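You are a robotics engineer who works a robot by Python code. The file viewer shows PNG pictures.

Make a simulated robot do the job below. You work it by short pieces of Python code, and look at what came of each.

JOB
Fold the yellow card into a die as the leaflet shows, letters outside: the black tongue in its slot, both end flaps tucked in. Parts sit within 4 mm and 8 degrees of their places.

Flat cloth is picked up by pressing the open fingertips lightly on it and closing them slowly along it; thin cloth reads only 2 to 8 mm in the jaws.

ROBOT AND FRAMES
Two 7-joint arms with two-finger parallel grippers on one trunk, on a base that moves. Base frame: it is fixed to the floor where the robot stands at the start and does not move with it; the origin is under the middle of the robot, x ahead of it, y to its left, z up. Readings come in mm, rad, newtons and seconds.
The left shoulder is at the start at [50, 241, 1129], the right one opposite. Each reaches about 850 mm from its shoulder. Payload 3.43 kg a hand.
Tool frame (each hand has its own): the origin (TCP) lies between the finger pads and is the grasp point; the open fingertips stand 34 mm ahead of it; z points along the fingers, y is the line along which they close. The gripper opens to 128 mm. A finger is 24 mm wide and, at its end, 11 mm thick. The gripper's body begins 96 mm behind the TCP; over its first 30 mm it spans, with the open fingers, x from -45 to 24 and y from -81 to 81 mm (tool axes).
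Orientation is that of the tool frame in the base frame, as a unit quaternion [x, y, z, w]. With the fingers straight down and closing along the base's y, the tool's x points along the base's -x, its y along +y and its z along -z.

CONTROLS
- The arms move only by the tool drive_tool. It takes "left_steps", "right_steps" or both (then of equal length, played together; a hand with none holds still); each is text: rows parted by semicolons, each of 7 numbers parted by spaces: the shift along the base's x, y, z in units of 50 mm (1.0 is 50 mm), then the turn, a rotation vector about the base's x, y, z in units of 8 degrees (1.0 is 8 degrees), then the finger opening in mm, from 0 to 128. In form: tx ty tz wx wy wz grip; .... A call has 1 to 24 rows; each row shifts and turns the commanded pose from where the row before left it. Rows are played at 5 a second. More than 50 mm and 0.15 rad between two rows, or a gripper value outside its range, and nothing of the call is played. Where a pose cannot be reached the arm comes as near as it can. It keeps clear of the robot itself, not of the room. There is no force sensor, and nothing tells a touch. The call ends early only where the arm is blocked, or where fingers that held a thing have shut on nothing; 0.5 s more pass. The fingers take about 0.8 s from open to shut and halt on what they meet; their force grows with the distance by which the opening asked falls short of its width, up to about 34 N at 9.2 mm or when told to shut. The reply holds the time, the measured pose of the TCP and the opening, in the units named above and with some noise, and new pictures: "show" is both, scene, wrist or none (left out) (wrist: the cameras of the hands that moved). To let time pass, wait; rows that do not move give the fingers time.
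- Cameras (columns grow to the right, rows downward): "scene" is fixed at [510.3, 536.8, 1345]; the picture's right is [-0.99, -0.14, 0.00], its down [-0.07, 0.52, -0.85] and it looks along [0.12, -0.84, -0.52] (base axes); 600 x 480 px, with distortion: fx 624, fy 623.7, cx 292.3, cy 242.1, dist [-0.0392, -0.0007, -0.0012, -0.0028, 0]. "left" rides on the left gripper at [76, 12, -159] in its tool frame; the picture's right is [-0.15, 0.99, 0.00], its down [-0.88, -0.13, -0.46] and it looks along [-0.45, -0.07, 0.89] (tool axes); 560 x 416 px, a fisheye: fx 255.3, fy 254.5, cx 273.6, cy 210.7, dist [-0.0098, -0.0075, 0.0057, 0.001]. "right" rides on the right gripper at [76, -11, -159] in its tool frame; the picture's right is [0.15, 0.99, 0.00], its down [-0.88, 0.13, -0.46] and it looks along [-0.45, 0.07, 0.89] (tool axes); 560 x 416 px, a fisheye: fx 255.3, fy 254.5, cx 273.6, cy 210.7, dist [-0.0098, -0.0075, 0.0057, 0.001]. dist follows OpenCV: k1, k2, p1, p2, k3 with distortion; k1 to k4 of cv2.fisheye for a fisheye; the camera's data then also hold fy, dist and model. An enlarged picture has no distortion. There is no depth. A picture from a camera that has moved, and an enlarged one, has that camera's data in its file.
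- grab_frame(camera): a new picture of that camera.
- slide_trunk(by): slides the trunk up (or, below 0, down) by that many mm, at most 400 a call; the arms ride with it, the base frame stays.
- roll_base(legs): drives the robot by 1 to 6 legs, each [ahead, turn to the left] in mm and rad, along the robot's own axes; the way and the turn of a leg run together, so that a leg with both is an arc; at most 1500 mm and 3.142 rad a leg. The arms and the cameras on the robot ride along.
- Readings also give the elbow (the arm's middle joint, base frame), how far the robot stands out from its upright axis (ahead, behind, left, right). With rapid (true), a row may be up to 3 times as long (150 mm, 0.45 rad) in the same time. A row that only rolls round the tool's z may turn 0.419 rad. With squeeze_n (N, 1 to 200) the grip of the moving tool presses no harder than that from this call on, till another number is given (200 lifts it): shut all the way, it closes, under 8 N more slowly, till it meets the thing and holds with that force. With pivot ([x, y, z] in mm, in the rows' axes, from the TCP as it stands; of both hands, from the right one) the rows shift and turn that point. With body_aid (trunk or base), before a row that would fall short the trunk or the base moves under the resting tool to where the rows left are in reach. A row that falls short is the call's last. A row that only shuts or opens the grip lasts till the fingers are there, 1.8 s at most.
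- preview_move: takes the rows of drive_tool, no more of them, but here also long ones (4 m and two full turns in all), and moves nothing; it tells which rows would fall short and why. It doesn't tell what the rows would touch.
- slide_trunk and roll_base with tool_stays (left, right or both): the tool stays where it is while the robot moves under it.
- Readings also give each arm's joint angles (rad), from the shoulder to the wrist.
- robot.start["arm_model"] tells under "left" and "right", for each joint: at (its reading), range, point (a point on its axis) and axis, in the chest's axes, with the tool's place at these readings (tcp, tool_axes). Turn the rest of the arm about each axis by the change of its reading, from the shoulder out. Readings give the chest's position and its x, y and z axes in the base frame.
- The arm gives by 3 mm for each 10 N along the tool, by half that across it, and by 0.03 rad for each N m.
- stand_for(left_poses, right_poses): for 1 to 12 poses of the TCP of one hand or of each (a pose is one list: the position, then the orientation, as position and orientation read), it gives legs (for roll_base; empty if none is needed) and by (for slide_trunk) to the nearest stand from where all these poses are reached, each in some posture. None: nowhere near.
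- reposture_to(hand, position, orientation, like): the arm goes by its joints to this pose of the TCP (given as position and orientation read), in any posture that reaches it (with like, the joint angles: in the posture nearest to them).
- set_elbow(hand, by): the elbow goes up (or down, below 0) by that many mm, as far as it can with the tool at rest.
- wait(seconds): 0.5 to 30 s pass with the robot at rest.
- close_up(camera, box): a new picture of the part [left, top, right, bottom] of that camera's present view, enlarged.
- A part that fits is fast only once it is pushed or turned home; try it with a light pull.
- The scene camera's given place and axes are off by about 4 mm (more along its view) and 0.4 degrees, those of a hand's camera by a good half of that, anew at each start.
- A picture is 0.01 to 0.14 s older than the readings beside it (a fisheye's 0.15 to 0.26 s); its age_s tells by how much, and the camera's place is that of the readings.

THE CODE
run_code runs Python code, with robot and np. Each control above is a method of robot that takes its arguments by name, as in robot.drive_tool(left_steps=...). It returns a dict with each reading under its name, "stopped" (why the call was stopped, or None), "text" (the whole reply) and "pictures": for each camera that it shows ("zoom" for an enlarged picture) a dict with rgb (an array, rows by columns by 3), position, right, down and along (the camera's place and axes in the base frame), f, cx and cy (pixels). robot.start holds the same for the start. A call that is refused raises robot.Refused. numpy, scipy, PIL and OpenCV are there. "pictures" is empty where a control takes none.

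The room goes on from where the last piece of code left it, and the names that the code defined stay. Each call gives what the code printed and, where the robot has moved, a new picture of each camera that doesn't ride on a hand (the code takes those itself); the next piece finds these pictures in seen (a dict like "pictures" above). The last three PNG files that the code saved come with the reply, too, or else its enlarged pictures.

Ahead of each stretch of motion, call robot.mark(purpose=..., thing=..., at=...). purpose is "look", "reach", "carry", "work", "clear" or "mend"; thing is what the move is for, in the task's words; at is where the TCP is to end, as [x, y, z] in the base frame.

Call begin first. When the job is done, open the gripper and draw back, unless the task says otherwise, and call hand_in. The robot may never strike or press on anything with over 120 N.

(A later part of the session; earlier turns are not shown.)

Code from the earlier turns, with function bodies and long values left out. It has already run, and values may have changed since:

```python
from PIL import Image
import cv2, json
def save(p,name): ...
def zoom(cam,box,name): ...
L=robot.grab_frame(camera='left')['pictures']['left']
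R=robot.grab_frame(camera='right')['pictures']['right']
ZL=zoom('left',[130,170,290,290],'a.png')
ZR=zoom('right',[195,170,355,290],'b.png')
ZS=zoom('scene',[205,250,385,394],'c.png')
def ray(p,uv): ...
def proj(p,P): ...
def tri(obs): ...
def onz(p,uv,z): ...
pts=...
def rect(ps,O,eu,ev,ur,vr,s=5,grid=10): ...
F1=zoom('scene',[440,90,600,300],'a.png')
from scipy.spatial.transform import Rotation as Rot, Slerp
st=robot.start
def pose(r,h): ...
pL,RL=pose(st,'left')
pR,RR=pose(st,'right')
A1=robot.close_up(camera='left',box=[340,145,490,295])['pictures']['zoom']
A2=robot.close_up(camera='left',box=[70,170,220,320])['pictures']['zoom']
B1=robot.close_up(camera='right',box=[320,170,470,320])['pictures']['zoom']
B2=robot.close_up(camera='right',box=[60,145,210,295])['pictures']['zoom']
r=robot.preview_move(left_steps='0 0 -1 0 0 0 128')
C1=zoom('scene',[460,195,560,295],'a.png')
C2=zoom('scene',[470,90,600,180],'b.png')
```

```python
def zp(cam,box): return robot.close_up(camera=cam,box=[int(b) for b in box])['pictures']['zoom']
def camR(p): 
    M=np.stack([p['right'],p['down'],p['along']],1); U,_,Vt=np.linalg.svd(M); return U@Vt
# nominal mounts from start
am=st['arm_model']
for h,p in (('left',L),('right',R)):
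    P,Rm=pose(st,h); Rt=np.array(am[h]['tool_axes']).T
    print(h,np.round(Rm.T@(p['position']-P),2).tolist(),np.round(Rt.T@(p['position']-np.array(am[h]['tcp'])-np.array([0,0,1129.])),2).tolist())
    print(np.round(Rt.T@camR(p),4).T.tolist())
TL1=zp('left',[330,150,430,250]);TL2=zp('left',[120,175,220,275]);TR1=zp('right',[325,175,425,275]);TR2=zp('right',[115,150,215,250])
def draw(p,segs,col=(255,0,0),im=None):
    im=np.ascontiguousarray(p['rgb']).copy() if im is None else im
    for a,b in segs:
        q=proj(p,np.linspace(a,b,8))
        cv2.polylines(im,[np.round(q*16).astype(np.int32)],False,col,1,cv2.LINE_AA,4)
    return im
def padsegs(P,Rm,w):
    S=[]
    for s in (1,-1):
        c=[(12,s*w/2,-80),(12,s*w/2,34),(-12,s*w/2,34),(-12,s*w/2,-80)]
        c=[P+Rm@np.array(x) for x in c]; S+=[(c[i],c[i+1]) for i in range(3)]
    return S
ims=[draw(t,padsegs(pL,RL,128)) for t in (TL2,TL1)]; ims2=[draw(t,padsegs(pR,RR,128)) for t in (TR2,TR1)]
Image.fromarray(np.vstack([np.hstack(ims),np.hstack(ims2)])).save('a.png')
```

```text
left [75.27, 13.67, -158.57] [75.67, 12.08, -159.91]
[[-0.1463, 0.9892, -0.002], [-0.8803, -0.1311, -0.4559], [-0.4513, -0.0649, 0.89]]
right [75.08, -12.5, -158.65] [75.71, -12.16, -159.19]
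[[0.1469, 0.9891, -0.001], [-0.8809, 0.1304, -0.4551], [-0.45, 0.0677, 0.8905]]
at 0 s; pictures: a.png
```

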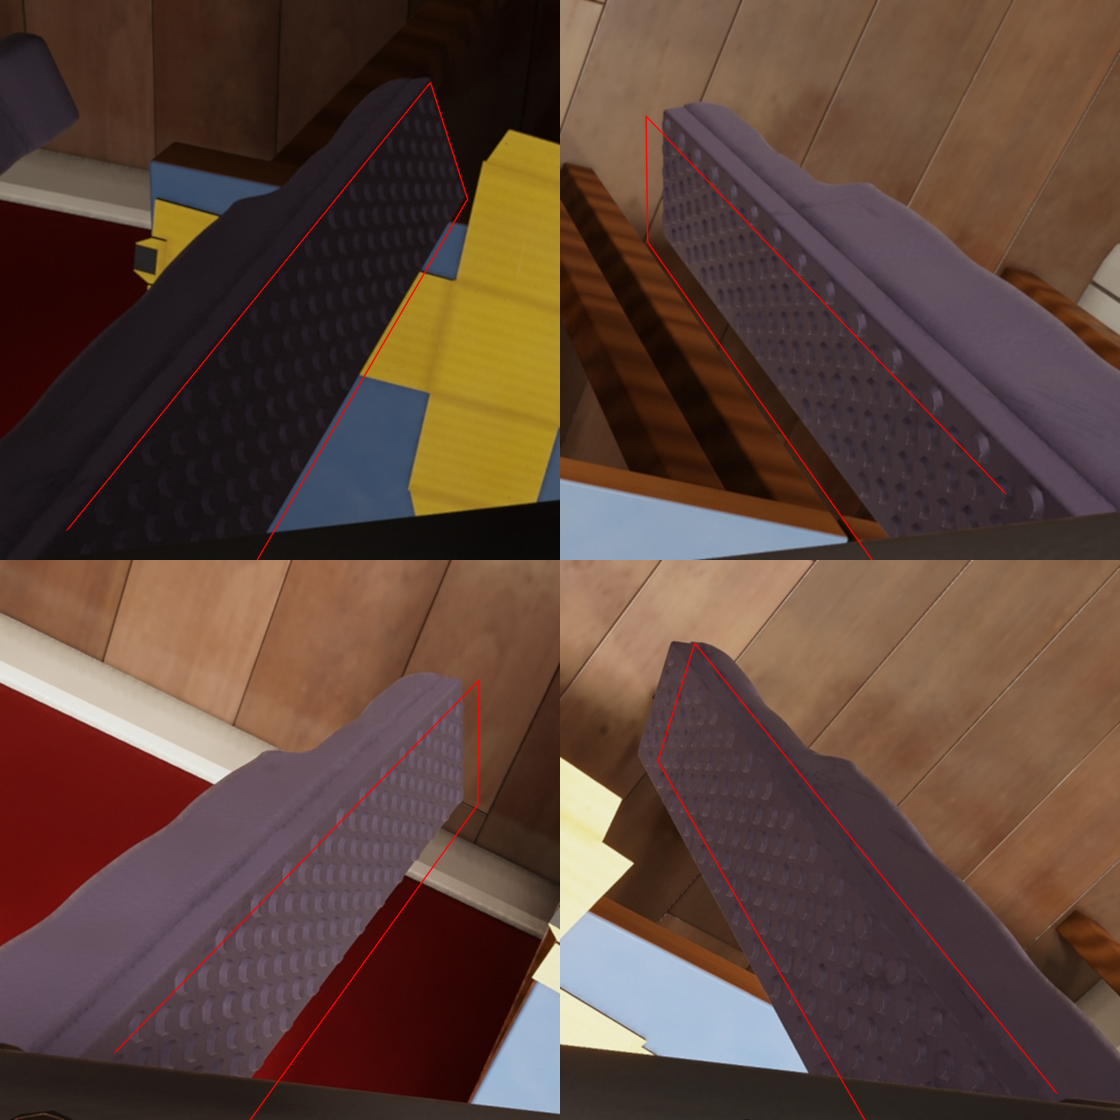

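```python
from scipy.optimize import least_squares
from scipy.ndimage import map_coordinates, gaussian_filter1d
def _on(M):
    U,_,Vt=np.linalg.svd(M); return U@Vt
MOUNT={'left':(np.array([75.7,11.5,-159.2]),_on(np.array([[-0.1468,0.9892,0],[-0.8806,-0.1307,-0.4555],[-0.4506,-0.0669,0.8902]]).T)),
       'right':(np.array([75.7,-11.5,-159.2]),_on(np.array([[0.1468,0.9892,0],[-0.8806,0.1307,-0.4555],[-0.4506,0.0669,0.8902]]).T))}
def tool_from(p,h):
    t,Rc=MOUNT[h]; Rt=camR(p)@Rc.T; return np.array(p['position'])-Rt@t, Rt
CAL={'left':np.zeros(6),'right':np.zeros(6),'scene':np.zeros(6)}
def fix(p,cam,c=None):
    c=CAL[cam] if c is None else c
    Rc=camR(p); q=dict(p); q['position']=np.array(p['position'])+Rc@c[:3]
    R2=Rc@Rot.from_rotvec(np.radians(c[3:])).as_matrix()
    q['right'],q['down'],q['along']=R2[:,0],R2[:,1],R2[:,2]; return q
def yellowness(rgb):
    f=rgb.astype(float); return np.clip(np.minimum(f[...,0],f[...,1]*1.25)-f[...,2],0,None)
def refine_corner(p,prev,c,nxt,Y):
    ls=[]
    for o in (prev,nxt):
        d=np.array(o,float)-c; n_=np.linalg.norm(d); d/=n_; n=np.array([-d[1],d[0]]); P=[]
        for s in np.linspace(4,min(n_-4,70),14):
            ts=np.arange(-5,5.01,.25); q=c+s*d+ts[:,None]*n
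            v=map_coordinates(Y,[q[:,1],q[:,0]],order=1); g=np.abs(gaussian_filter1d(v,3,order=1)); i=g.argmax()
            if g[i]>3 and 0<i<len(ts)-1: P.append(q[i])
        if len(P)<8: return None
        l=cv2.fitLine(np.array(P,np.float32),cv2.DIST_HUBER,0,.01,.01).ravel(); ls.append(l)
        if np.abs((np.array(P)-l[2:])@np.array([-l[1],l[0]])).max()>1.2: return None
    A=np.array([[ls[0][0],-ls[1][0]],[ls[0][1],-ls[1][1]]]); s=np.linalg.solve(A,ls[1][2:]-ls[0][2:]); return ls[0][2:]+s[0]*ls[0][:2]
half=[(177.4,14.6),(177.4,35.5),(34.2,35.5),(34.2,104.2),(32.8,104.2),(26,124.5),(-9.5,124.5),(-16.7,104.2),(-34.2,104.2),(-34.2,35.5),(-105,35.5),(-105,31.5),(-120.3,31.5)]
outl=np.array(half+[(u,-v) for u,v in half[::-1]])
idx={'nf_t':20,'nf_s':19,'ne_s':17,'i_ns':16,'i_nt':23,'i_ft':2,'i_fs':9,'lid_n':24,'lid_f':1,'sf_n':13,'sf_f':12}
cobs=[]
for cam,p in (('scene',ZS),('left',ZL),('right',ZR)):
    src=[];dst=[]
    for k,i in idx.items():
        for pp,uv in pts[k]:
            if pp is p: src.append(outl[i]);dst.append(uv)
    H,_=cv2.findHomography(np.array(src,float),np.array(dst,float)); q=cv2.perspectiveTransform(outl[None].astype(float),H)[0]; Y=yellowness(p['rgb'])
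    for i in (1,2,5,6,7,8,9,12,13,16,17,18,19,20,23,24):
        c=refine_corner(p,q[i-1],q[i],q[(i+1)%len(q)],Y)
        if c is not None and np.linalg.norm(c-q[i])<4: cobs.append((cam,p,i,c))
    print(cam,[o[2] for o in cobs if o[0]==cam])
TP={'left':tool_from(L,'left'),'right':tool_from(R,'right')}
print(TP['left'][0],TP['right'][0])
# (camera, picture, hand, toolpose, width, sx, sy, uv)
fobs=[('left',TL2,1,-1,(429,79)),('left',TL2,-1,-1,(466,198)),('left',TL1,1,1,(103,111)),('left',TL1,-1,1,(104,232)),
('right',TR2,1,-1,(462,122)),('right',TR2,-1,-1,(463,240)),('right',TR1,1,1,(112,82)),('right',TR1,-1,1,(79,190))]
fobs=[(c,p,TP[c],128,sx,sy,uv) for c,p,sx,sy,uv in fobs]+[('scene',C1,TP['left'],128,-1,-1,(181,70)),('scene',C1,TP['left'],128,1,-1,(294,77)),('scene',F1,TP['right'],128,-1,-1,(257,178))]
eobs=[('left',TL2,-1,(268,531)),('left',TL1,1,(330,538)),('right',TR2,-1,(258,518)),('right',TR1,1,(246,512))]
def res(x):
    cal={'left':x[0:6],'right':x[6:12],'scene':x[12:18]}; O=x[18:21]; a=np.radians(x[21]); fp=x[22:25]; dh=x[25:].reshape(-1,2)
    hf=np.array(half)+dh; ol=np.vstack([hf,hf[::-1]*[1,-1]])
    eu=np.array([np.cos(a),np.sin(a),0]);ev=np.array([-np.sin(a),np.cos(a),0]); r=[]
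    for cam,p,i,c in cobs: r+=list((proj(fix(p,cam,cal[cam]),O+ol[i,0]*eu+ol[i,1]*ev)[0]-c)/0.5)
    for cam,p,(P,Rt),w,sx,sy,uv in fobs: r+=list((proj(fix(p,cam,cal[cam]),P+Rt@np.array([sx*(12+fp[0]),sy*(w/2+fp[1]),34+fp[2]]))[0]-uv)/1.5)
    for cam,p,sy,uv in eobs:
        P,Rt=TP[cam]; q=proj(fix(p,cam,cal[cam]),[P+Rt@np.array([-(12+fp[0]),sy*(64+fp[1]),z]) for z in (0,-60)]); d=q[1]-q[0]; d/=np.linalg.norm(d)
        r.append((np.array(uv)-q[0])@np.array([-d[1],d[0]])/1.5)
    r+=list(x[:18]/np.array([2.2]*3+[.25]*3+[2.2]*3+[.25]*3+[4,4,7]+[.4]*3))+list(fp/0.5)+list(dh.ravel()/1.0)
    return np.array(r)
x0=np.r_[np.zeros(18),606,-162,758.5,-116.5,np.zeros(3),np.zeros(26)]
so=least_squares(res,x0); x=so.x; sd=np.sqrt(np.diag(np.linalg.inv(so.jac.T@so.jac)))
np.set_printoptions(precision=2)
print(so.cost*2,len(so.fun)); print(x[:6],x[6:12],x[12:18]); print(x[18:25],sd[18:25]); print(np.array(half)+x[25:].reshape(-1,2))
```

```text
scene [1, 2, 5, 6, 7, 8, 9, 12, 13, 16, 17, 18, 19, 20, 23, 24]
left [2, 9, 12, 13, 16, 17, 18, 19, 20, 24]
right [1, 16, 17, 18, 19, 20, 23, 24]
[ 372.4   22.7 1074.7] [ 370.8 -238.  1001.3]
66.36225352598939 141
[ 1.21 -0.82  3.67 -0.42 -0.16  0.06] [ 3.19 -0.79 -3.86 -0.37 -0.21  0.19] [-0.55 -2.42 -6.21 -0.42  0.37  0.17]
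[ 605.13 -160.95  758.79 -117.19   -0.35    0.71    0.02] [0.73 0.64 0.9  0.09 0.09 0.24 0.48]
[[ 177.4    14.6 ]
 [ 176.2    35.38]
 [  33.8    35.5 ]
 [  34.2   104.2 ]
 [  32.8   104.2 ]
 [  26.    123.99]
 [  -9.25  124.05]
 [ -16.44  103.79]
 [ -34.14  103.83]
 [ -33.93   35.46]
 [-105.     35.5 ]
 [-105.     31.5 ]
 [-119.55   31.41]]
at 0 s; pictures: none, as the robot has not moved
```

```python
CAL={'left':x[0:6].copy(),'right':x[6:12].copy(),'scene':x[12:18].copy()}
O0=np.array([605.1,-161.0,758.0]); a=np.radians(-117.2); eu0=np.array([np.cos(a),np.sin(a),0]);ev0=np.array([-np.sin(a),np.cos(a),0]); ez=np.array([0,0,1.])
SC=fix(st['pictures']['scene'],'scene'); zs=fix(ZS,'scene')
for n,p,uv in (('corner',zs,(579,111)),('edge',zs,(302,478)),('edge',SC,(232,479)),('side',zs,(225,1)),('leaf_r',SC,(238,247)),('leaf_l',SC,(51,401))):
    P=onz(p,uv,757.2); print(n,P,(P-O0)@eu0,(P-O0)@ev0)
def fk(h,q,chest=np.array([0,0,1129.])):
    m=am[h]; Rr=np.eye(3); t=np.zeros(3); ptsj=[]
    for i in range(7):
        p=np.array(m['point'][i]); ax=np.array(m['axis'][i]); ax/=np.linalg.norm(ax)
        ptsj.append(Rr@p+t+chest)
        Ri=Rot.from_rotvec(ax*(q[i]-m['at'][i])).as_matrix(); t=t+Rr@(p-Ri@p); Rr=Rr@Ri
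    return Rr@np.array(m['tcp'])+t+chest, Rr@_on(np.array(m['tool_axes']).T), np.array(ptsj)
def ik(h,P,Rt,q0=None,chest=np.array([0,0,1129.]),wm=0.02):
    rg=np.array(am[h]['range']); mid=rg.mean(1); hw=(rg[:,1]-rg[:,0])/2
    q0=np.array(am[h]['at']) if q0 is None else np.clip(q0,rg[:,0]+1e-3,rg[:,1]-1e-3)
    def f(q):
        p,Rr,_=fk(h,q,chest); return np.r_[(p-P)/100,Rot.from_matrix(Rr@Rt.T).as_rotvec()*2,wm*((q-mid)/hw)**3,0.02*(q-q0)]
    s=least_squares(f,q0,bounds=(rg[:,0],rg[:,1]),max_nfev=60)
    return s.x,np.linalg.norm(s.fun[:6])*100,float(np.min(hw-np.abs(s.x-mid)))
def frame(z,x=None,y=None):
    z=np.array(z,float);z/=np.linalg.norm(z)
    if x is not None: x=np.array(x,float);x-=z*(x@z);x/=np.linalg.norm(x);y=np.cross(z,x)
    else: y=np.array(y,float);y-=z*(y@z);y/=np.linalg.norm(y);x=np.cross(y,z)
    return np.stack([x,y,z],1)
def interp(A,B,n):
    sl=Slerp([0,1],Rot.from_matrix([A[1],B[1]])); return [(A[0]+(B[0]-A[0])*t,sl(t).as_matrix()) for t in np.linspace(0,1,n+1)[1:]]
def track(h,poses,q,chest=np.array([0,0,1129.]),n=4,show=True):
    cur=fk(h,q,chest)[:2]
    for T in poses:
        we=0;wmg=9
        for P,Rt in interp(cur,T,n):
            q,e,mg=ik(h,P,Rt,q,chest);we=max(we,e);wmg=min(wmg,mg)
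        cur=T
        if show: print(h,np.round(T[0]),q,'err %.1f marg %.2f'%(we,wmg),'elbow',np.round(fk(h,q,chest)[2][3]))
    return q
for dz in (0,-100,-200):
  for sx in (1,-1):
    print(dz,sx); Rg=frame(ev0,x=sx*eu0)
    track('left',[(O0-180*ev0,Rg),(O0-115*ev0,Rg)],np.array(am['left']['at']),np.array([0,0,1129.+dz]),n=6)
```

```text
corner [ 475.24 -296.31  757.2 ] 179.7081164271867 -53.644754275824155
edge [579.95 -35.18 757.2 ] -100.41176946186296 -79.87871119666596
edge [634.48 103.41 757.2 ] -248.6045798299016 -94.72791800977956
side [ 663.51 -372.78  757.2 ] 161.66593836251224 148.75318667195407
leaf_r [ 726.06 -375.61  757.2 ] 135.59256705932296 205.68023161786812
leaf_l [889.05  18.62 757.2 ] -289.554767563851 170.44685199570037
0 1
left [445. -79. 758.] [-0.21 -0.08 -0.62  1.54 -2.55 -0.22 -2.34] err 18.0 marg 0.00 elbow [  0. 205. 825.]
left [ 503. -108.  758.] [ 0.05 -0.09 -0.74  1.33 -2.09 -0.31 -2.64] err 0.0 marg 0.31 elbow [ 79. 201. 822.]
0 -1
left [445. -79. 758.] [ 1.52 -0.4  -2.57  1.73 -2.86  1.61 -2.15] err 80.6 marg 0.00 elbow [ 330.  110. 1098.]
left [ 503. -108.  758.] [ 1.53 -0.4  -2.57  1.53 -2.86  1.4  -2.2 ] err 80.2 marg 0.00 elbow [ 330.  110. 1101.]
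-100 1
left [445. -79. 758.] [-0.38 -0.29 -0.51  1.89 -2.67  0.14 -2.46] err 8.5 marg 0.00 elbow [-43. 144. 749.]
left [ 503. -108.  758.] [-0.19 -0.4  -0.44  1.68 -2.69  0.15 -2.46] err 0.1 marg 0.00 elbow [ 15. 113. 748.]
-100 -1
left [445. -79. 758.] [ 1.79 -0.4  -2.51  1.97 -2.86  1.68 -2.06] err 50.9 marg 0.00 elbow [ 328.  109. 1073.]
left [ 503. -108.  758.] [ 1.79 -0.4  -2.52  1.76 -2.86  1.47 -2.11] err 51.0 marg 0.00 elbow [ 327.  109. 1075.]
-200 1
left [445. -79. 758.] [ 2.08 -0.4  -2.45  2.15 -2.86  1.68  1.18] err 19.8 marg 0.00 elbow [ 302.  108. 1053.]
left [ 503. -108.  758.] [ 2.08 -0.4  -2.48  1.93 -2.86  1.47  1.14] err 22.7 marg 0.00 elbow [ 303.  109. 1051.]
-200 -1
left [445. -79. 758.] [ 2.08 -0.4  -2.45  2.15 -2.86  1.68 -1.96] err 19.8 marg 0.00 elbow [ 302.  108. 1053.]
left [ 503. -108.  758.] [ 2.08 -0.4  -2.48  1.93 -2.86  1.47 -2.  ] err 22.7 marg 0.00 elbow [ 303.  109. 1051.]
at 0 s; pictures: none, as the robot has not moved
```

```python
AM={}
for h in ('left','right'):
    m=am[h]; ax=np.array(m['axis']); ax/=np.linalg.norm(ax,axis=1)[:,None]
    K=np.array([[[0,-a[2],a[1]],[a[2],0,-a[0]],[-a[1],a[0],0]] for a in ax])
    AM[h]=dict(ax=ax,K=K,K2=K@K,p=np.array(m['point']),at=np.array(m['at']),tcp=np.array(m['tcp']),R=_on(np.array(m['tool_axes']).T),rg=np.array(m['range']))
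CH=np.array([0,0,1129.])
def fkj(h,q,chest):
    m=AM[h]; d=q-m['at']; Ri=np.eye(3)+np.sin(d)[:,None,None]*m['K']+(1-np.cos(d))[:,None,None]*m['K2']
    Rr=np.eye(3);t=np.array(chest,float);ps=np.zeros((7,3));axs=np.zeros((7,3))
    for i in range(7):
        p=m['p'][i]; ps[i]=Rr@p+t; axs[i]=Rr@m['ax'][i]; t=t+Rr@(p-Ri[i]@p); Rr=Rr@Ri[i]
    P=Rr@m['tcp']+t
    return P,Rr@m['R'],ps,np.vstack([np.cross(axs,P-ps).T/300,axs.T])
def logR(M): return cv2.Rodrigues(np.ascontiguousarray(M))[0].ravel()
def expR(v): return cv2.Rodrigues(np.array(v,float))[0]
def ik(h,P,Rt,q,chest,it=30,k0=0.15):
    rg=AM[h]['rg'];mid=rg.mean(1);hw=(rg[:,1]-rg[:,0])/2;q=np.array(q,float)
    for i in range(it):
        p,Rr,ps,J=fkj(h,q,chest); e=np.r_[(P-p)/300,logR(Rt@Rr.T)]
        Ji=J.T@np.linalg.inv(J@J.T+1e-3*np.eye(6)); dq=Ji@e
        if i<it-5: dq+=(np.eye(7)-Ji@J)@(-k0*((q-mid)/hw)**5)
        dq*=min(1,0.4/(np.abs(dq).max()+1e-9)); q=np.clip(q+dq,rg[:,0],rg[:,1])
    p,Rr,ps,J=fkj(h,q,chest); e=np.r_[(P-p)/300,logR(Rt@Rr.T)]
    return q,np.linalg.norm(e)*300,float(np.min(hw-np.abs(q-mid)))
rng=np.random.default_rng(0)
def allik(h,P,Rt,chest,n=25,show=True):
    rg=AM[h]['rg'];out=[]
    for i in range(n):
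        q,e,mg=ik(h,P,Rt,rng.uniform(rg[:,0],rg[:,1]),chest,it=70,k0=0.4)
        if e<1 and all(np.abs(q-o[0]).max()>0.8 for o in out): out.append((q,mg))
    out.sort(key=lambda o:-o[1])
    if show:
        for q,mg in out: print('   ',q,'marg %.2f'%mg,'elbow',np.round(fkj(h,q,chest)[2][3]))
    return out
for dz in (0,-100):
  for sx in (1,-1):
    print(dz,sx); Rg=frame(ev0,x=sx*eu0)
    allik('left',O0-170*ev0,Rg,CH+[0,0,dz])
```

```text
0 1
    [ 0.11  0.17 -1.08  1.51  1.52  0.59  0.28] marg 0.57 elbow [ 95. 277. 824.]
    [-0.13 -0.03 -0.71  1.51 -2.2  -0.28 -2.6 ] marg 0.37 elbow [ 24. 219. 820.]
    [ 0.67  0.24 -1.82  1.51 -1.11 -1.15 -2.71] marg 0.29 elbow [236. 296. 886.]
    [-0.32 -0.36 -0.33  1.51  2.19 -0.28 -1.08] marg 0.05 elbow [-23. 127. 849.]
0 -1
    [ 0.25  0.23 -1.26  1.51 -1.48 -0.74  0.28] marg 0.63 elbow [131. 293. 833.]
    [-0.23 -0.17 -0.53  1.51  0.1   0.19 -1.93] marg 0.23 elbow [ -4. 180. 829.]
    [-0.31 -0.33 -0.35  1.51  2.27 -0.26  2.01] marg 0.07 elbow [-22. 134. 847.]
-100 1
    [ 0.16  0.22 -1.08  1.86  2.03  0.66 -0.27] marg 0.62 elbow [109. 292. 728.]
    [ 1.11  0.21 -2.09  1.86 -0.71 -1.44 -2.75] marg 0.25 elbow [320. 288. 882.]
    [-0.31 -0.23 -0.55  1.86 -0.11 -0.13  1.32] marg 0.17 elbow [-24. 159. 739.]
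    [-0.36 -0.32 -0.49  1.86 -2.61  0.15 -2.53] marg 0.08 elbow [-35. 135. 750.]
-100 -1
    [ 0.34  0.29 -1.27  1.86 -1.07 -0.83 -0.14] marg 0.66 elbow [156. 312. 746.]
    [-0.19 -0.07 -0.69  1.86  2.2   0.25  2.32] marg 0.33 elbow [  8. 207. 723.]
    [ 0.97  0.27 -1.94  1.86  2.34  1.34 -2.86] marg 0.14 elbow [296. 306. 851.]
    [-0.4  -0.39 -0.44  1.86 -2.32  0.21  0.25] marg 0.01 elbow [-43. 115. 761.]
at 0 s; pictures: none, as the robot has not moved
```

```python
def cardR(psi):
    a=np.radians(psi); v=np.array([np.cos(a),np.sin(a),0]); u=np.cross(v,ez); return np.stack([u,v,ez],1)
def track(h,poses,q,chest,n=5,show=True):
    cur=fkj(h,q,chest)[:2]
    for T in poses:
        we=0;wmg=9
        for P,Rt in interp(cur,T,n):
            q,e,mg=ik(h,P,Rt,q,chest,it=12,k0=0.1);we=max(we,e);wmg=min(wmg,mg)
        cur=T
        if show: print(h,np.round(T[0]),q,'err %.1f marg %.2f'%(we,wmg),'elbow',np.round(fkj(h,q,chest)[2][3]))
    return q
def leftpose(O,Rc): return (np.array(O)-51*Rc[:,1],frame(Rc[:,1],x=-Rc[:,0]))
qL=np.array([0.25,0.23,-1.26,1.51,-1.48,-0.74,0.28])
track('left',[leftpose(O0-60*ev0,cardR(-27.2)),leftpose([400,0,930],cardR(-80)),leftpose([400,0,930],cardR(-90)),leftpose([520,0,930],cardR(-90)),leftpose([560,0,930],cardR(-75)),leftpose([450,0,930],cardR(-90)),leftpose([600,0,930],cardR(-45))],qL,CH)
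Rc=cardR(-90)
for P in ([520,0,930],[330,0,930],[450,0,1000]):
  for ang in (0,90,180):
    a=np.radians(ang); print(P,ang); o=allik('right',np.array(P)+26*Rc[:,1],frame(-Rc[:,1],x=np.cos(a)*Rc[:,0]+np.sin(a)*ez),CH,n=10,show=False)
    for q,mg in o[:3]: print('   ',q,'%.2f'%mg,np.round(fkj('right',q,CH)[2][3]))
```

```text
left [ 506. -110.  758.] [ 0.37  0.11 -1.26  1.31 -1.45 -0.7   0.35] err 0.0 marg 0.51 elbow [169. 256. 842.]
left [391.  50. 930.] [ 1.41  1.04 -2.09  2.   -2.5  -0.61  2.02] err 0.0 marg 0.36 elbow [ 218.  499. 1091.]
left [400.  51. 930.] [ 1.6   0.88 -2.29  1.82 -2.55 -0.86  2.16] err 0.0 marg 0.27 elbow [ 259.  471. 1122.]
left [520.  51. 930.] [ 1.57  0.6  -2.29  1.28 -2.49 -1.12  2.36] err 0.0 marg 0.27 elbow [ 315.  403. 1116.]
left [547.  49. 930.] [ 1.54  0.7  -2.19  1.46 -2.32 -0.82  2.18] err 0.0 marg 0.28 elbow [ 297.  428. 1109.]
left [450.  51. 930.] [ 1.61  0.76 -2.31  1.62 -2.51 -0.96  2.23] err 0.0 marg 0.26 elbow [ 284.  445. 1125.]
left [564.  36. 930.] [ 0.99  0.8  -1.49  1.84 -1.11 -0.36  0.66] err 0.0 marg 0.33 elbow [ 243.  450. 1004.]
[520, 0, 930] 0
    [ 0.57  0.27 -0.3   1.29  1.92 -1.36  0.21] 0.64 [ 228. -317.  886.]
    [ 1.38  0.65 -1.93  1.29  0.34  0.98  2.54] 0.47 [ 303. -413. 1073.]
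    [ 1.54  0.57 -2.22  1.29 -2.51 -1.05 -0.77] 0.34 [ 319. -396. 1108.]
[520, 0, 930] 90
    [ 0.69  0.48 -0.69  1.29 -0.85  1.14 -1.49] 0.86 [ 241. -374.  924.]
    [ 0.57  0.28 -0.33  1.29  1.94 -1.35  1.78] 0.66 [ 228. -321.  888.]
    [ 1.54  0.57 -2.22  1.29 -2.51 -1.05  0.8 ] 0.34 [ 319. -396. 1108.]
[520, 0, 930] 180
    [ 0.71  0.5  -0.73  1.29 -0.81  1.12  0.06] 0.88 [ 243. -379.  928.]
    [ 1.57  0.55 -2.29  1.29 -2.45 -1.08  2.34] 0.28 [ 322. -391. 1116.]
    [ 0.54  0.17 -0.16  1.29  1.77 -1.47 -2.9 ] 0.10 [ 225. -289.  877.]
[330, 0, 930] 0
    [-0.03  0.45 -0.22  2.08  1.88 -1.18  0.37] 0.44 [  62. -371.  847.]
    [ 1.51  0.97 -2.24  2.08 -2.54 -0.66 -1.14] 0.32 [ 237. -488. 1105.]
    [-0.05  0.34 -0.14  2.08 -1.34  1.29 -2.74] 0.26 [  56. -341.  835.]
[330, 0, 930] 90
    [ 0.16  0.81 -0.58  2.08 -0.91  0.82 -1.42] 0.44 [ 102. -458.  912.]
[330, 0, 930] 180
    [ 0.64  1.05 -1.2   2.08 -0.33  0.59 -0.33] 0.44 [ 159. -500.  996.]
    [ 1.54  0.95 -2.29  2.08 -2.49 -0.68  1.97] 0.28 [ 241. -485. 1111.]
[450, 0, 1000] 0
    [ 1.58  0.86 -2.    1.75  0.4   0.77  2.52] 0.48 [ 265. -465. 1123.]
    [ 0.43  0.33 -0.23  1.75 -1.27  1.29 -2.61] 0.39 [ 190. -339.  870.]
    [ 1.74  0.8  -2.23  1.75 -2.53 -0.83 -0.78] 0.34 [ 277. -452. 1156.]
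[450, 0, 1000] 90
    [ 0.46  0.44 -0.34  1.75  1.97 -1.19  2.06] 0.76 [ 193. -366.  883.]
    [ 0.69  0.74 -0.77  1.75 -0.75  0.89 -1.32] 0.76 [ 212. -440.  953.]
    [ 1.74  0.8  -2.23  1.75 -2.52 -0.83  0.79] 0.34 [ 277. -452. 1156.]
[450, 0, 1000] 180
    [ 0.61  0.67 -0.64  1.75 -0.88  0.96  0.33] 0.76 [ 206. -424.  932.]
    [ 1.8   0.76 -2.31  1.75 -2.45 -0.86  2.3 ] 0.25 [ 281. -445. 1168.]
at 0 s; pictures: none, as the robot has not moved
```

```python
STATE={'r':st}
CMD={'left':TP['left'],'right':TP['right']}; GRIP={'left':128.,'right':128.}
def now(h):
    return tool_from(robot.grab_frame(camera=h)['pictures'][h],h)
def seg(A,B,mm=30,deg=8):
    n=int(np.ceil(max(np.linalg.norm(B[0]-A[0])/mm,np.degrees(np.linalg.norm(logR(B[1]@A[1].T)))/deg,1)))
    return interp(A,B,n)
def rows(h,poses,grips,start=None):
    cur=CMD[h] if start is None else start; out=[]
    if np.isscalar(grips): grips=[grips]*len(poses)
    for T,g in zip(poses,grips):
        d=(T[0]-cur[0])/50; w=np.degrees(logR(T[1]@cur[1].T))/8
        out.append(' '.join('%.4f'%v for v in np.r_[d,w])+' %.1f'%g); cur=T
    return '; '.join(out)
Rg0=frame(ev0,x=-eu0); pre=(O0-190*ev0+12*ez,Rg0)
print(robot.preview_move(left_steps=rows('left',seg(CMD['left'],pre),30))['text'])
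q0=np.array(am['left']['at']); q1,e,mg=ik('left',*pre,np.array([0.4,0.3,-1.45,1.6,-1.3,-0.9,0.28]),CH,k0=0.0); print(q1,e,mg)
for t in np.linspace(0,1,11):
    P,Rt,ps,_=fkj('left',q0+(q1-q0)*t,CH); tip=P+34*Rt[:,2]; print(np.round(tip),'v',round((tip-O0)@ev0),'u',round((tip-O0)@eu0),np.round(ps[5]),np.round(ps[3]))
```

```text
left hand would fall short: row 13, 16, 17, 18 (row 13: the arm would meet the robot's body; short by 18.0 mm and 0.14 rad; another posture of the arm reaches the last pose; with body_aid the robot looks for a place from which the rows are in reach)
[ 0.38  0.31 -1.47  1.62 -1.32 -0.92  0.26] 2.842170943040401e-14 0.7104726677283728
[ 372.   22. 1040.] v -291 u -56 [ 372.   22. 1310.] [ 325.  314. 1255.]
[370. -48. 998.] v -260 u 7 [ 400.   23. 1256.] [ 341.  314. 1209.]
[ 369. -112.  971.] v -232 u 65 [ 419.   24. 1199.] [ 350.  314. 1161.]
[ 374. -167.  956.] v -203 u 111 [ 429.   25. 1138.] [ 351.  315. 1112.]
[ 387. -207.  948.] v -173 u 141 [ 428.   26. 1076.] [ 345.  315. 1064.]
[ 407. -231.  938.] v -144 u 153 [ 417.   27. 1015.] [ 330.  315. 1017.]
[ 433. -237.  923.] v -118 u 146 [397.  29. 955.] [308. 315. 974.]
[ 458. -224.  899.] v -102 u 123 [367.  30. 900.] [280. 316. 934.]
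[ 477. -194.  863.] v -99 u 88 [327.  31. 849.] [246. 316. 900.]
[ 481. -148.  819.] v -116 u 45 [280.  32. 806.] [206. 316. 871.]
[466. -90. 770.] v -156 u 0 [226.  34. 770.] [162. 317. 849.]
at 0 s; pictures: scene
```

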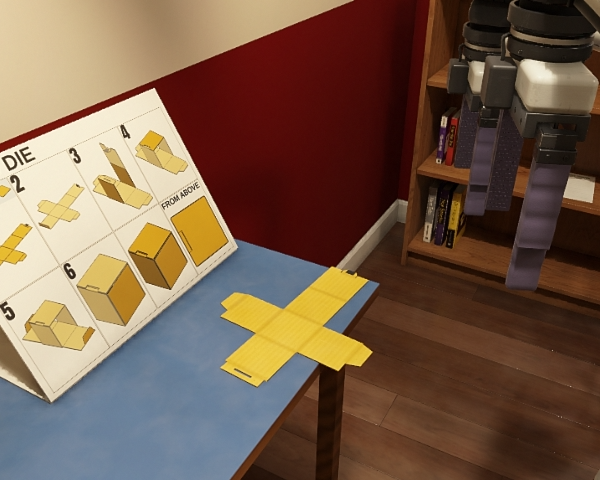

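```python
def curve(A,B,bulge,n,rpow=1.0):
    sl=Slerp([0,1],Rot.from_matrix([A[1],B[1]]))
    return [(A[0]+(B[0]-A[0])*t+np.array(bulge)*4*t*(1-t),sl(t**rpow).as_matrix()) for t in np.linspace(0,1,n+1)[1:]]
pre=(O0-175*ev0+2*ez,Rg0)
for b in ([0,0,0],[30,40,0],[40,80,0],[60,30,0],[0,80,0],[30,-30,20]):
    for rp in (0.75,1.0,1.4):
        try: t=robot.preview_move(left_steps=rows('left',curve(CMD['left'],pre,b,22,rp),30))['text']
        except Exception as e: t=str(e)
        print(b,rp,t[:170])
```

```text
[0, 0, 0] 0.75 left hand would fall short: row 15, 17, 18, 19, 20, 21, 22 (row 15: the arm would meet the robot's body; short by 8.0 mm and 0.052 rad; another posture of the arm reaches
[0, 0, 0] 1.0 left hand would fall short: row 16, 19, 20, 21, 22 (row 16: the arm would meet the robot's body; short by 14.0 mm and 0.105 rad; another posture of the arm reaches the la
[0, 0, 0] 1.4 left hand would fall short: row 17, 20, 21, 22 (row 17: the arm would meet the robot's body; short by 16.0 mm and 0.14 rad; another posture of the arm reaches the last po
[30, 40, 0] 0.75 left hand would fall short: row 17, 18, 19, 20, 21, 22 (row 17: joint 3, 5 at its end (1 is at the shoulder); short by 9.0 mm and 0.052 rad; another posture of the arm re
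[30, 40, 0] 1.0 left hand would fall short: row 18, 19, 20, 21, 22 (row 18: the arm would meet the robot's body; short by 11.0 mm and 0.07 rad; another posture of the arm reaches the las
[30, 40, 0] 1.4 left hand would fall short: row 19, 20, 21, 22 (row 19: the arm would meet the robot's body; short by 11.0 mm and 0.087 rad; another posture of the arm reaches the last p
[40, 80, 0] 0.75 left hand would fall short: row 16, 17, 18, 19, 20, 21, 22 (row 16: joint 3, 5 at its end (1 is at the shoulder); short by 8.0 mm and 0.035 rad; another posture of the ar
[40, 80, 0] 1.0 left hand would fall short: row 18, 19, 20, 21, 22 (row 18: joint 3, 5 at its end (1 is at the shoulder); short by 20.0 mm and 0.122 rad; another posture of the arm reach
[40, 80, 0] 1.4 left hand would fall short: row 19, 20, 21, 22 (row 19: joint 3, 5 at its end (1 is at the shoulder); short by 14.0 mm and 0.105 rad; another posture of the arm reaches t
[60, 30, 0] 0.75 left hand would fall short: row 17, 18, 19, 20, 21, 22 (row 17: joint 3, 5 at its end (1 is at the shoulder); short by 9.0 mm and 0.052 rad; another posture of the arm re
[60, 30, 0] 1.0 left hand would fall short: row 18, 19, 20, 21, 22 (row 18: the arm would meet the robot's body; short by 10.0 mm and 0.07 rad; another posture of the arm reaches the las
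[60, 30, 0] 1.4 left hand would fall short: row 19, 20, 21, 22 (row 19: the arm would meet the robot's body; short by 11.0 mm and 0.087 rad; another posture of the arm reaches the last p
[0, 80, 0] 0.75 left hand would fall short: row 17, 18, 19, 20, 21, 22 (row 17: joint 3, 5 at its end (1 is at the shoulder); short by 20.0 mm and 0.105 rad; another posture of the arm r
[0, 80, 0] 1.0 left hand would fall short: row 18, 19, 20, 21, 22 (row 18: joint 3, 5 at its end (1 is at the shoulder); short by 18.0 mm and 0.105 rad; another posture of the arm reach
[0, 80, 0] 1.4 left hand would fall short: row 19, 20, 21, 22 (row 19: joint 3, 5 at its end (1 is at the shoulder); short by 14.0 mm and 0.105 rad; another posture of the arm reaches t
[30, -30, 20] 0.75 left hand would fall short: row 17, 18, 19, 20, 21, 22 (row 17: the arm would meet the robot's body; short by 13.0 mm and 0.07 rad; another posture of the arm reaches the
[30, -30, 20] 1.0 left hand would fall short: row 18, 19, 20, 21, 22 (row 18: the arm would meet the robot's body; short by 14.0 mm and 0.087 rad; another posture of the arm reaches the la
[30, -30, 20] 1.4 left hand would fall short: row 19, 20, 21, 22 (row 19: the arm would meet the robot's body; short by 16.0 mm and 0.122 rad; another posture of the arm reaches the last p
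at 0 s; pictures: scene
```

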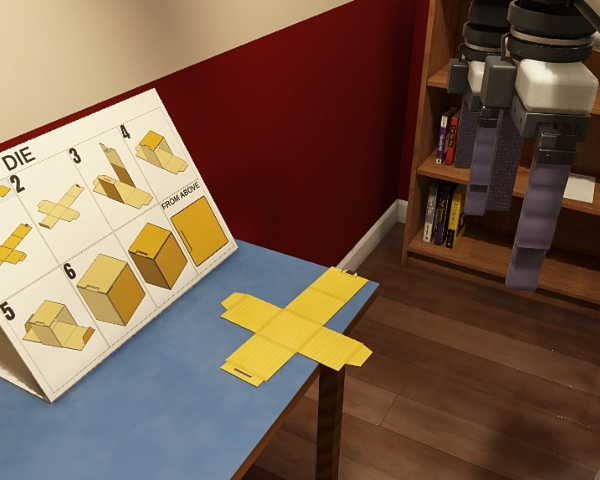

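```python
for P,yaw in (([470,20,810],-15),([460,-20,800],-20),([450,-50,790],-25)):
    Rc=cardR(yaw); T=(np.array(P,float),frame(Rc[:,1],x=-Rc[:,0]))
    q1,e,mg=ik('left',*T,np.array([0.3,0.45,-1.25,1.7,-1.2,-0.8,0.1]),CH,k0=0.0); print(P,q1,e,mg)
    for t in np.linspace(0.1,1,7):
        Pp,Rt,ps,_=fkj('left',q0+(q1-q0)*t,CH); tips=[Pp+34*Rt[:,2]+s*75*Rt[:,1] for s in (1,-1)]; print('  ',np.round(tips).tolist(),[round((k-O0)@ev0) for k in tips])
```

```text
[470, 20, 810] [ 0.25  0.44 -1.22  1.82 -1.25 -0.94  0.09] 1.2710574864626038e-13 0.6902087286969474
   [[347.0, 21.0, 983.0], [379.0, -120.0, 1021.0]] [-313, -220]
   [[309.0, -92.0, 951.0], [400.0, -193.0, 1015.0]] [-295, -168]
   [[303.0, -181.0, 970.0], [441.0, -223.0, 1009.0]] [-260, -117]
   [[345.0, -222.0, 1004.0], [492.0, -211.0, 981.0]] [-204, -77]
   [[420.0, -200.0, 1012.0], [533.0, -162.0, 920.0]] [-146, -64]
   [[489.0, -117.0, 969.0], [541.0, -84.0, 832.0]] [-124, -92]
   [[503.0, 11.0, 885.0], [503.0, 11.0, 735.0]] [-170, -170]
[460, -20, 800] [ 0.26  0.38 -1.26  1.76 -1.28 -0.88  0.12] 3.8553082408300657e-13 0.7545567308460137
   [[349.0, 22.0, 982.0], [381.0, -120.0, 1019.0]] [-312, -219]
   [[311.0, -91.0, 946.0], [402.0, -194.0, 1007.0]] [-293, -166]
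   [[302.0, -183.0, 959.0], [440.0, -228.0, 996.0]] [-259, -116]
   [[339.0, -231.0, 988.0], [487.0, -223.0, 965.0]] [-205, -77]
   [[408.0, -219.0, 994.0], [522.0, -183.0, 904.0]] [-149, -64]
   [[474.0, -148.0, 955.0], [528.0, -117.0, 819.0]] [-122, -89]
   [[492.0, -32.0, 875.0], [492.0, -32.0, 725.0]] [-160, -160]
[450, -50, 790] [ 0.28  0.35 -1.3   1.71 -1.32 -0.82  0.16] 2.6048926968973323e-13 0.7477887934648821
   [[350.0, 23.0, 982.0], [383.0, -119.0, 1017.0]] [-311, -217]
   [[315.0, -88.0, 941.0], [406.0, -192.0, 1000.0]] [-292, -163]
   [[304.0, -182.0, 948.0], [443.0, -228.0, 982.0]] [-258, -114]
   [[336.0, -234.0, 971.0], [484.0, -228.0, 946.0]] [-206, -77]
   [[399.0, -231.0, 976.0], [513.0, -196.0, 885.0]] [-151, -66]
   [[461.0, -171.0, 940.0], [516.0, -140.0, 803.0]] [-124, -89]
   [[481.0, -64.0, 865.0], [481.0, -64.0, 715.0]] [-155, -155]
at 0 s; pictures: none, as the robot has not moved
```

```python
q1,e,mg=ik('left',*pre,np.array([0.4,0.3,-1.45,1.6,-1.3,-0.9,0.28]),CH,k0=0.0)
def resample(path,start,mm=40,deg=8):
    pp=[start]+path; d=[max(np.linalg.norm(b[0]-a[0])/mm,np.degrees(np.linalg.norm(logR(b[1]@a[1].T)))/deg)+1e-9 for a,b in zip(pp[:-1],pp[1:])]
    s=np.r_[0,np.cumsum(d)]; n=max(1,int(np.ceil(s[-1]))); ts=np.linspace(0,s[-1],n+1)[1:]; ts[-1]=s[-1]
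    sl=Slerp(s,Rot.from_matrix([p[1] for p in pp])); X=np.array([p[0] for p in pp])
    return [(np.array([np.interp(t,s,X[:,k]) for k in range(3)]),sl(t).as_matrix()) for t in ts]
cands={}
for bq in ([-0.3,0.1,0.3,0,0,0.3,0],[-0.5,0.2,0.4,0,0,0.4,0],[-0.4,0.3,0.3,0.1,0,0.0,0],[-0.2,0.4,0,0,0,0.0,0],[-0.5,0.1,0.3,0,0,0.7,0]):
    path=[fkj('left',q0+(q1-q0)*t+np.array(bq)*4*t*(1-t),CH)[:2] for t in np.linspace(0,1,41)[1:]]
    ps=resample(path,CMD['left'],48,8.5); cands[tuple(bq)]=ps
    print(bq,len(ps),[np.round(p[0]).astype(int).tolist() for p in ps[2::4]])
    try: print('    ',robot.preview_move(left_steps=rows('left',ps[:24],30))['text'][:200])
    except Exception as e: print(e)
```

```text
[-0.3, 0.1, 0.3, 0, 0, 0.3, 0] 27 [[369, -25, 1028], [374, -77, 985], [395, -117, 946], [426, -141, 902], [457, -146, 848], [471, -126, 793], [449, -81, 760]]
     every row is in reach
[-0.5, 0.2, 0.4, 0, 0, 0.4, 0] 28 [[369, -5, 1023], [372, -36, 965], [384, -62, 908], [404, -81, 849], [428, -92, 789], [448, -94, 745], [453, -85, 748]]
     every row is in reach
[-0.4, 0.3, 0.3, 0.1, 0, 0.0, 0] 28 [[376, -16, 1033], [393, -54, 996], [424, -74, 959], [460, -75, 912], [488, -64, 853], [493, -54, 792], [463, -69, 758]]
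     every row is in reach
[-0.2, 0.4, 0, 0, 0, 0.0, 0] 28 [[400, 7, 1025], [437, -6, 957], [471, -9, 884], [493, -6, 809], [496, -11, 750], [482, -35, 728], [457, -72, 749]]
     every row is in reach
[-0.5, 0.1, 0.3, 0, 0, 0.7, 0] 28 [[352, 10, 994], [317, -22, 909], [292, -68, 846], [293, -117, 797], [327, -152, 756], [386, -150, 734], [441, -100, 750]]
     every row is in reach
at 0 s; pictures: scene
```

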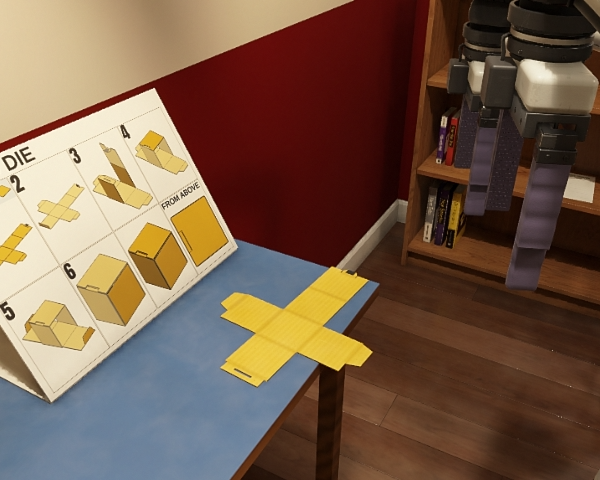

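```python
bq=np.array([-0.45,0.22,0.36,0.03,0,0.25,0])
path=[fkj('left',q0+(q1-q0)*t+bq*4*t*(1-t),CH)[:2] for t in np.linspace(0,1,41)[1:]]; path[-1]=pre
ps=resample(path,CMD['left'],48,8.4)
print(len(ps),[np.round(p[0]).astype(int).tolist() for p in ps[::3]], 'max tip v',max((p[0]+34*p[1][:,2]-O0)@ev0 for p in ps))
pv=ps[1:-1:2]+[ps[-1]]
t=robot.preview_move(left_steps=rows('left',pv,30))['text']; print(t)
LOG=[]
def drive(left=None,right=None,gl=None,gr=None,quiet=False,**kw):
    P={'left':left,'right':right}; G={'left':gl,'right':gr}
    n=max(len(p) for p in P.values() if p is not None)
    for h in P:
        if P[h] is None: continue
        P[h]=list(P[h])+[P[h][-1]]*(n-len(P[h]))
        g=GRIP[h] if G[h] is None else G[h]
        G[h]=[g]*n if np.isscalar(g) else list(g)+[g[-1]]*(n-len(g))
    k=int(np.ceil(n/24)); cuts=np.linspace(0,n,k+1).round().astype(int)
    for a,b in zip(cuts[:-1],cuts[1:]):
        args={h+'_steps':rows(h,P[h][a:b],G[h][a:b]) for h in P if P[h] is not None}
        r=robot.drive_tool(**args,**kw); STATE['r']=r
        for h in P:
            if P[h] is not None: CMD[h]=P[h][b-1]; GRIP[h]=G[h][b-1]
        if r['stopped']: print('STOPPED',r['stopped'],'\n',r['text']); break
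    for h in P:
        if P[h] is None: continue
        T=now(h); LOG.append((h,r,T))
        if not quiet: print(h,'at',T[0],'err',T[0]-CMD[h][0],'rot',np.degrees(logR(T[1]@CMD[h][1].T)),'w',r[h+'_gripper_width'],'q',r[h+'_joint angles'],'chest',r['chest position'][2])
    return r
if t.startswith('every'):
    robot.mark(purpose='reach',thing='yellow card',at=list(map(float,O0-111*ev0)))
    r=drive(left=ps,gl=np.clip(np.linspace(128,0,len(ps)),30,128)); print(r['text'])
```

```text
28 [[372, 10, 1057], [373, -22, 1014], [380, -48, 978], [395, -68, 943], [414, -81, 904], [435, -88, 861], [453, -90, 817], [465, -87, 776], [466, -83, 751], [449, -81, 760]] max tip v -126.65128343557339
left hand would fall short: row 13 (row 13: the arm would meet the robot's body; short by 2.0 mm and 0.07 rad; another posture of the arm reaches the last pose; with body_aid the robot looks for a place from which the rows are in reach)
at 0 s; pictures: scene
```

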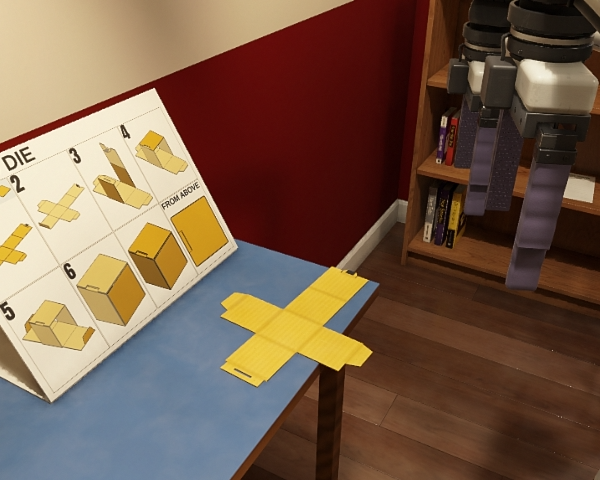

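```python
pre=(O0-170*ev0+2*ez,Rg0)
good=[]
for qe in ([0.4,0.3,-1.45,1.6,-1.3,-0.9,0.28],[0.65,0.25,-1.8,1.5,-1.1,-1.15,0.43]):
  q1,e,mg=ik('left',*pre,np.array(qe),CH,k0=0.0)
  for bq in ([-0.45,0.22,0.36,0.03,0,0.25,0],[-0.3,0.15,0.3,0.05,0,0.3,0],[-0.35,0.3,0.3,0.2,0,0.0,0],[-0.15,0.35,0.1,0.15,0,0.0,0]):
    path=[fkj('left',q0+(q1-q0)*t+np.array(bq)*4*t*(1-t),CH)[:2] for t in np.linspace(0,1,41)[1:]]; path[-1]=pre
    ps=resample(path,CMD['left'],48,8.4)
    pv=ps[1:12:2]+ps[12:]
    pv=pv if len(pv)<=24 else ps[1:20:2]+ps[20:]
    t=robot.preview_move(left_steps=rows('left',pv,30))['text']
    print(bq,len(ps),[np.round(p[0]).astype(int).tolist() for p in ps[2::4]],'maxv low %.0f'%max((p[0]+34*p[1][:,2]-O0)@ev0 for p in ps if p[0][2]<810)); print('    ',t[:120])
    good.append(ps)
```

```text
[-0.45, 0.22, 0.36, 0.03, 0, 0.25, 0] 28 [[372, -12, 1028], [381, -48, 979], [402, -74, 931], [430, -87, 877], [456, -91, 817], [470, -87, 765], [461, -84, 752]] maxv low -123
     left hand would fall short: row 20 (row 20: the arm would meet the robot's body; short by 1.0 mm and 0.052 rad; another 
[-0.3, 0.15, 0.3, 0.05, 0, 0.3, 0] 28 [[368, -18, 1029], [372, -64, 987], [390, -101, 951], [420, -126, 910], [452, -134, 861], [472, -124, 807], [463, -94, 765]] maxv low -106
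     left hand would fall short: row 20 (row 20: the arm would meet the robot's body; short by 6.0 mm and 0.07 rad; another p
[-0.35, 0.3, 0.3, 0.2, 0, 0.0, 0] 28 [[368, -18, 1034], [375, -61, 1005], [400, -86, 983], [436, -92, 952], [472, -85, 904], [490, -72, 838], [468, -75, 771]] maxv low -115
     left hand would fall short: row 20 (row 20: the arm would meet the robot's body; short by 6.0 mm and 0.052 rad; another 
[-0.15, 0.35, 0.1, 0.15, 0, 0.0, 0] 28 [[385, -6, 1032], [406, -39, 990], [436, -61, 953], [467, -71, 911], [491, -71, 863], [494, -70, 811], [466, -78, 767]] maxv low -111
     every row is in reach
[-0.45, 0.22, 0.36, 0.03, 0, 0.25, 0] 28 [[370, -13, 1027], [376, -54, 980], [395, -86, 936], [423, -107, 887], [451, -115, 830], [468, -110, 775], [461, -91, 753]] maxv low -115
     every row is in reach
[-0.3, 0.15, 0.3, 0.05, 0, 0.3, 0] 28 [[366, -19, 1028], [367, -70, 986], [382, -113, 952], [410, -143, 915], [443, -156, 867], [466, -144, 810], [462, -100, 765]] maxv low -102
     every row is in reach
[-0.35, 0.3, 0.3, 0.2, 0, 0.0, 0] 28 [[367, -19, 1033], [370, -65, 1004], [391, -96, 984], [426, -108, 957], [463, -106, 910], [484, -93, 843], [467, -82, 770]] maxv low -111
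     every row is in reach
[-0.15, 0.35, 0.1, 0.15, 0, 0.0, 0] 28 [[383, -7, 1032], [403, -42, 990], [432, -67, 955], [465, -78, 915], [492, -78, 866], [499, -73, 810], [468, -78, 765]] maxv low -106
     every row is in reach
at 0 s; pictures: scene
```

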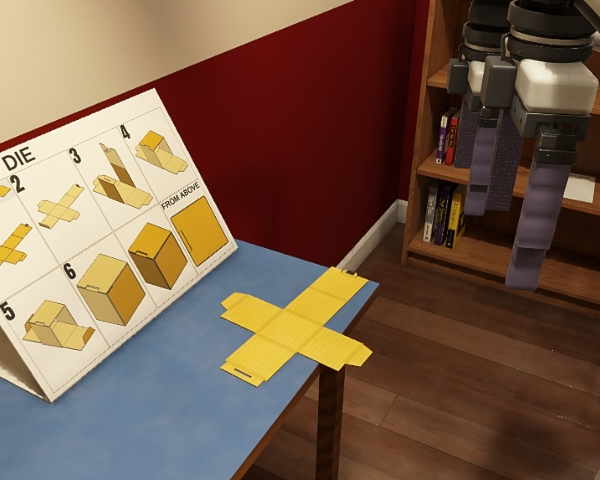

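```python
best=None
for k in (3,7,4):
  for by in (25,50):
    ps0=good[k]; n=len(ps0); A=CMD['left'][0]; ps=[]
    for i,(P,Rt) in enumerate(ps0):
        t=(i+1)/n; s=np.clip((A[2]-P[2])/(A[2]-pre[0][2]),0,1)
        Q=A+(pre[0]-A)*s+np.array([20,by,0])*4*s*(1-s)
        ex=(Q+34*Rt[:,2]-O0)@ev0+136
        if ex>0: Q=Q-ex*ev0
        ps.append((Q,Rt))
    ps[-1]=pre
    t=robot.preview_move(left_steps=rows('left',ps[1:12:2]+ps[12:],30))['text']; print(k,by,t[:140])
    if t.startswith('every') and best is None: best=ps
if best is not None:
    print([np.round(p[0]).astype(int).tolist() for p in best[::3]])
    robot.mark(purpose='reach',thing='yellow card',at=list(map(float,O0-111*ev0)))
    r=drive(left=best,gl=np.clip(np.linspace(128,0,len(best)),24,128)); print(r['text'])
    Lp=robot.grab_frame(camera='left')['pictures']['left']; save(Lp,'a.png')
```

```text
3 25 every row is in reach
3 50 left hand would fall short: row 20, 21, 22 (row 20: the arm would meet the robot's body; short by 10.0 mm and 0.105 rad; another posture of 
7 25 every row is in reach
7 50 every row is in reach
4 25 every row is in reach
4 50 every row is in reach
[[380, 22, 1059], [398, 19, 1021], [410, 14, 990], [420, 8, 962], [429, 0, 933], [437, -11, 900], [445, -27, 863], [450, -46, 824], [453, -67, 786], [454, -83, 760]]
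left at [453.59 -83.4  758.45] err [-0.31 -0.11 -1.55] rot [-0.03  0.01  0.  ] w 24.0 q [0.089, 0.159, -1.047, 1.517, -1.642, -0.567, 0.271] chest 1128.7
t: 7.1
left_position: [452.5, -84.9, 759.1]
left_orientation: [0.604, 0.369, 0.369, 0.603]
left_gripper_width: 24.0
left_joint angles: [0.089, 0.159, -1.047, 1.517, -1.642, -0.567, 0.271]
left_elbow: [85.0, 269.8, 822.6]
right_position: [370.7, -237.0, 1002.2]
right_orientation: [0.0, 1.0, 0.0, 0.001]
right_gripper_width: 128.2
right_joint angles: [1.648, 0.991, -1.276, 2.098, -1.347, 1.857, -1.997]
right_elbow: [236.4, -488.8, 1147.9]
left joints allow a turn about the tool's z of: [0.349, -2.618]
trunk travel left (down, up): [-300.0, 101.0]
robot x, y, heading: [-3.3, 4.4, -0.005]
stands out: [489.0, 280.0, 340.0, 556.0]
chest position: [-0.3, 0.6, 1128.7]
chest axes: [[1.0, 0.0, 0.0], [0.0, 1.0, -0.0001], [0.0, 0.0001, 1.0]]
at 7 s; pictures: scene, a.png
```

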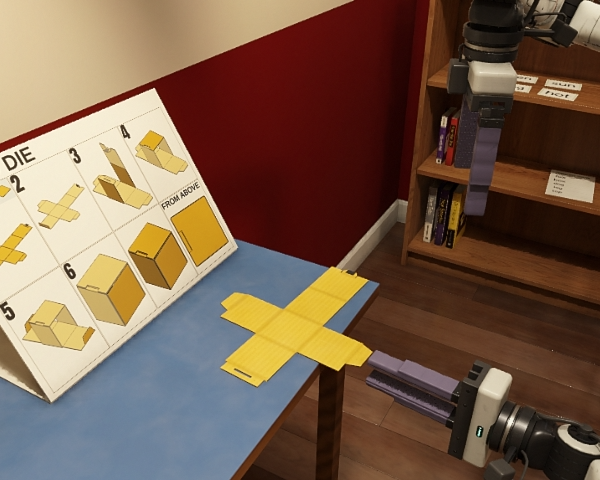

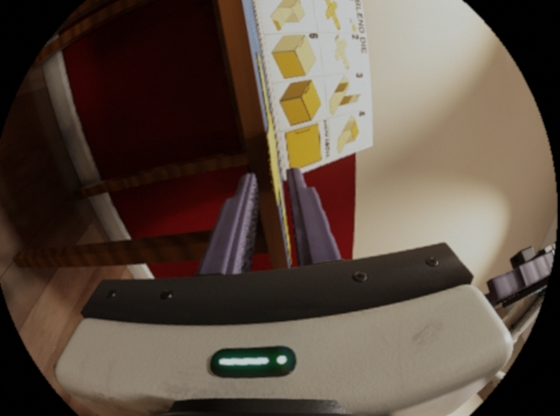

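```python
TH=1.5
# panels: polygon (flat u,v), parent, hinge point, hinge axis (positive = fold up)
PAN={'base':([(-34.8,-35.4),(34.8,-35.4),(34.8,35.4),(-34.8,35.4)],None,None,None),
'A':([(-104.3,-35.4),(-34.8,-35.4),(-34.8,35.4),(-104.3,35.4)],'base',(-34.8,0),(0,1,0)),
'F':([(-119.6,-31.4),(-104.3,-31.4),(-104.3,31.4),(-119.6,31.4)],'A',(-104.3,0),(0,1,0)),
'B':([(34.8,-35.4),(105.6,-35.4),(105.6,35.4),(34.8,35.4)],'base',(34.8,0),(0,-1,0)),
'C':([(105.6,-35.4),(176.2,-35.4),(176.2,-14.5),(169.2,-14.5),(169.2,14.5),(176.2,14.5),(176.2,35.4),(105.6,35.4)],'B',(105.6,0),(0,-1,0)),
'T':([(169.2,-13.1),(176.2,-13.1),(183.5,-7.7),(183.5,7.7),(176.2,13.1),(169.2,13.1)],'C',(169.2,0),(0,-1,0))}
for n,s in (('1',-1),('2',1)):
    PAN['E'+n]=([(-34,s*35.4),(34,s*35.4),(34,s*103.8),(-34,s*103.8)],'base',(0,s*35.4),(s,0,0))
    PAN['G'+n]=([(-16.4,s*103.8),(32.8,s*103.8),(26,s*124),(-9.3,s*124)],'E'+n,(0,s*103.8),(s,0,0))
SLOT=[(-112.3,-14.5),(-108.6,-14.5),(-108.6,14.5),(-112.3,14.5)]
def mul(A,B): return (A[0]+A[1]@B[0],A[1]@B[1])
def inv(A): return (-A[1].T@A[0],A[1].T)
def app(A,p): return A[0]+np.asarray(p,float)@A[1].T
def pT(n,ang):
    poly,par,hp,ax=PAN[n]
    if par is None: return (np.zeros(3),np.eye(3))
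    Rr=expR(np.array(ax)*np.radians(ang.get(n,0))); h=np.r_[hp,0]
    return mul(pT(par,ang),(h-Rr@h,Rr))
def cardsegs(C,ang,ws=(TH/2,),only=None):
    S=[]
    for n in PAN:
        if only and n not in only: continue
        T=mul(C,pT(n,ang))
        for poly in [PAN[n][0]]+([SLOT] if n=='F' else []):
            for w in ws:
                P=app(T,[(u,v,w) for u,v in poly]); S+=[(P[i-1],P[i]) for i in range(len(P))]
    return S
def look(cam,P,size=100):
    p=fix(robot.grab_frame(camera=cam)['pictures'][cam],cam); c=proj(p,P)[0]; H,W=p['rgb'].shape[:2]
    hh=size*(0.4 if cam=='scene' else 0.5); x0=np.clip(c[0]-size/2,0,W-size); y0=np.clip(c[1]-hh,0,H-2*hh)
    z=zp(cam,[x0,y0,x0+size,y0+2*hh]); z['cam']=cam; return z
def over(z,C=None,ang={},pads=('left','right'),ws=(TH/2,),only=None):
    p=fix(z,z['cam']); im=np.ascontiguousarray(z['rgb']).copy()
    ok=lambda S:[(a,b) for a,b in S if min((a-p['position'])@p['along'],(b-p['position'])@p['along'])>20]
    if C is not None: draw(p,ok(cardsegs(C,ang,ws,only)),(255,0,0),im)
    for h in pads: draw(p,ok(padsegs(*now(h),STATE['r'][h+'_gripper_width'])),(0,255,0),im)
    return im
def sheet(ims,name):
    H=max(i.shape[0] for i in ims); Image.fromarray(np.hstack([np.pad(i,((0,H-i.shape[0]),(0,0),(0,0))) for i in ims])).save(name)
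C0=(O0,cardR(-27.2))
V1=[look(c,O0-125*ev0) for c in ('scene','left','right')]; V1T=now('left')
sheet([over(z,C0,pads=('left',)) for z in V1],'a.png')
z=zp('left',[235,0,415,180]); Image.fromarray(np.rot90(z['rgb'])).resize((900,900)).save('b.png')
```

```text
at 7 s; pictures: a.png, b.png
```

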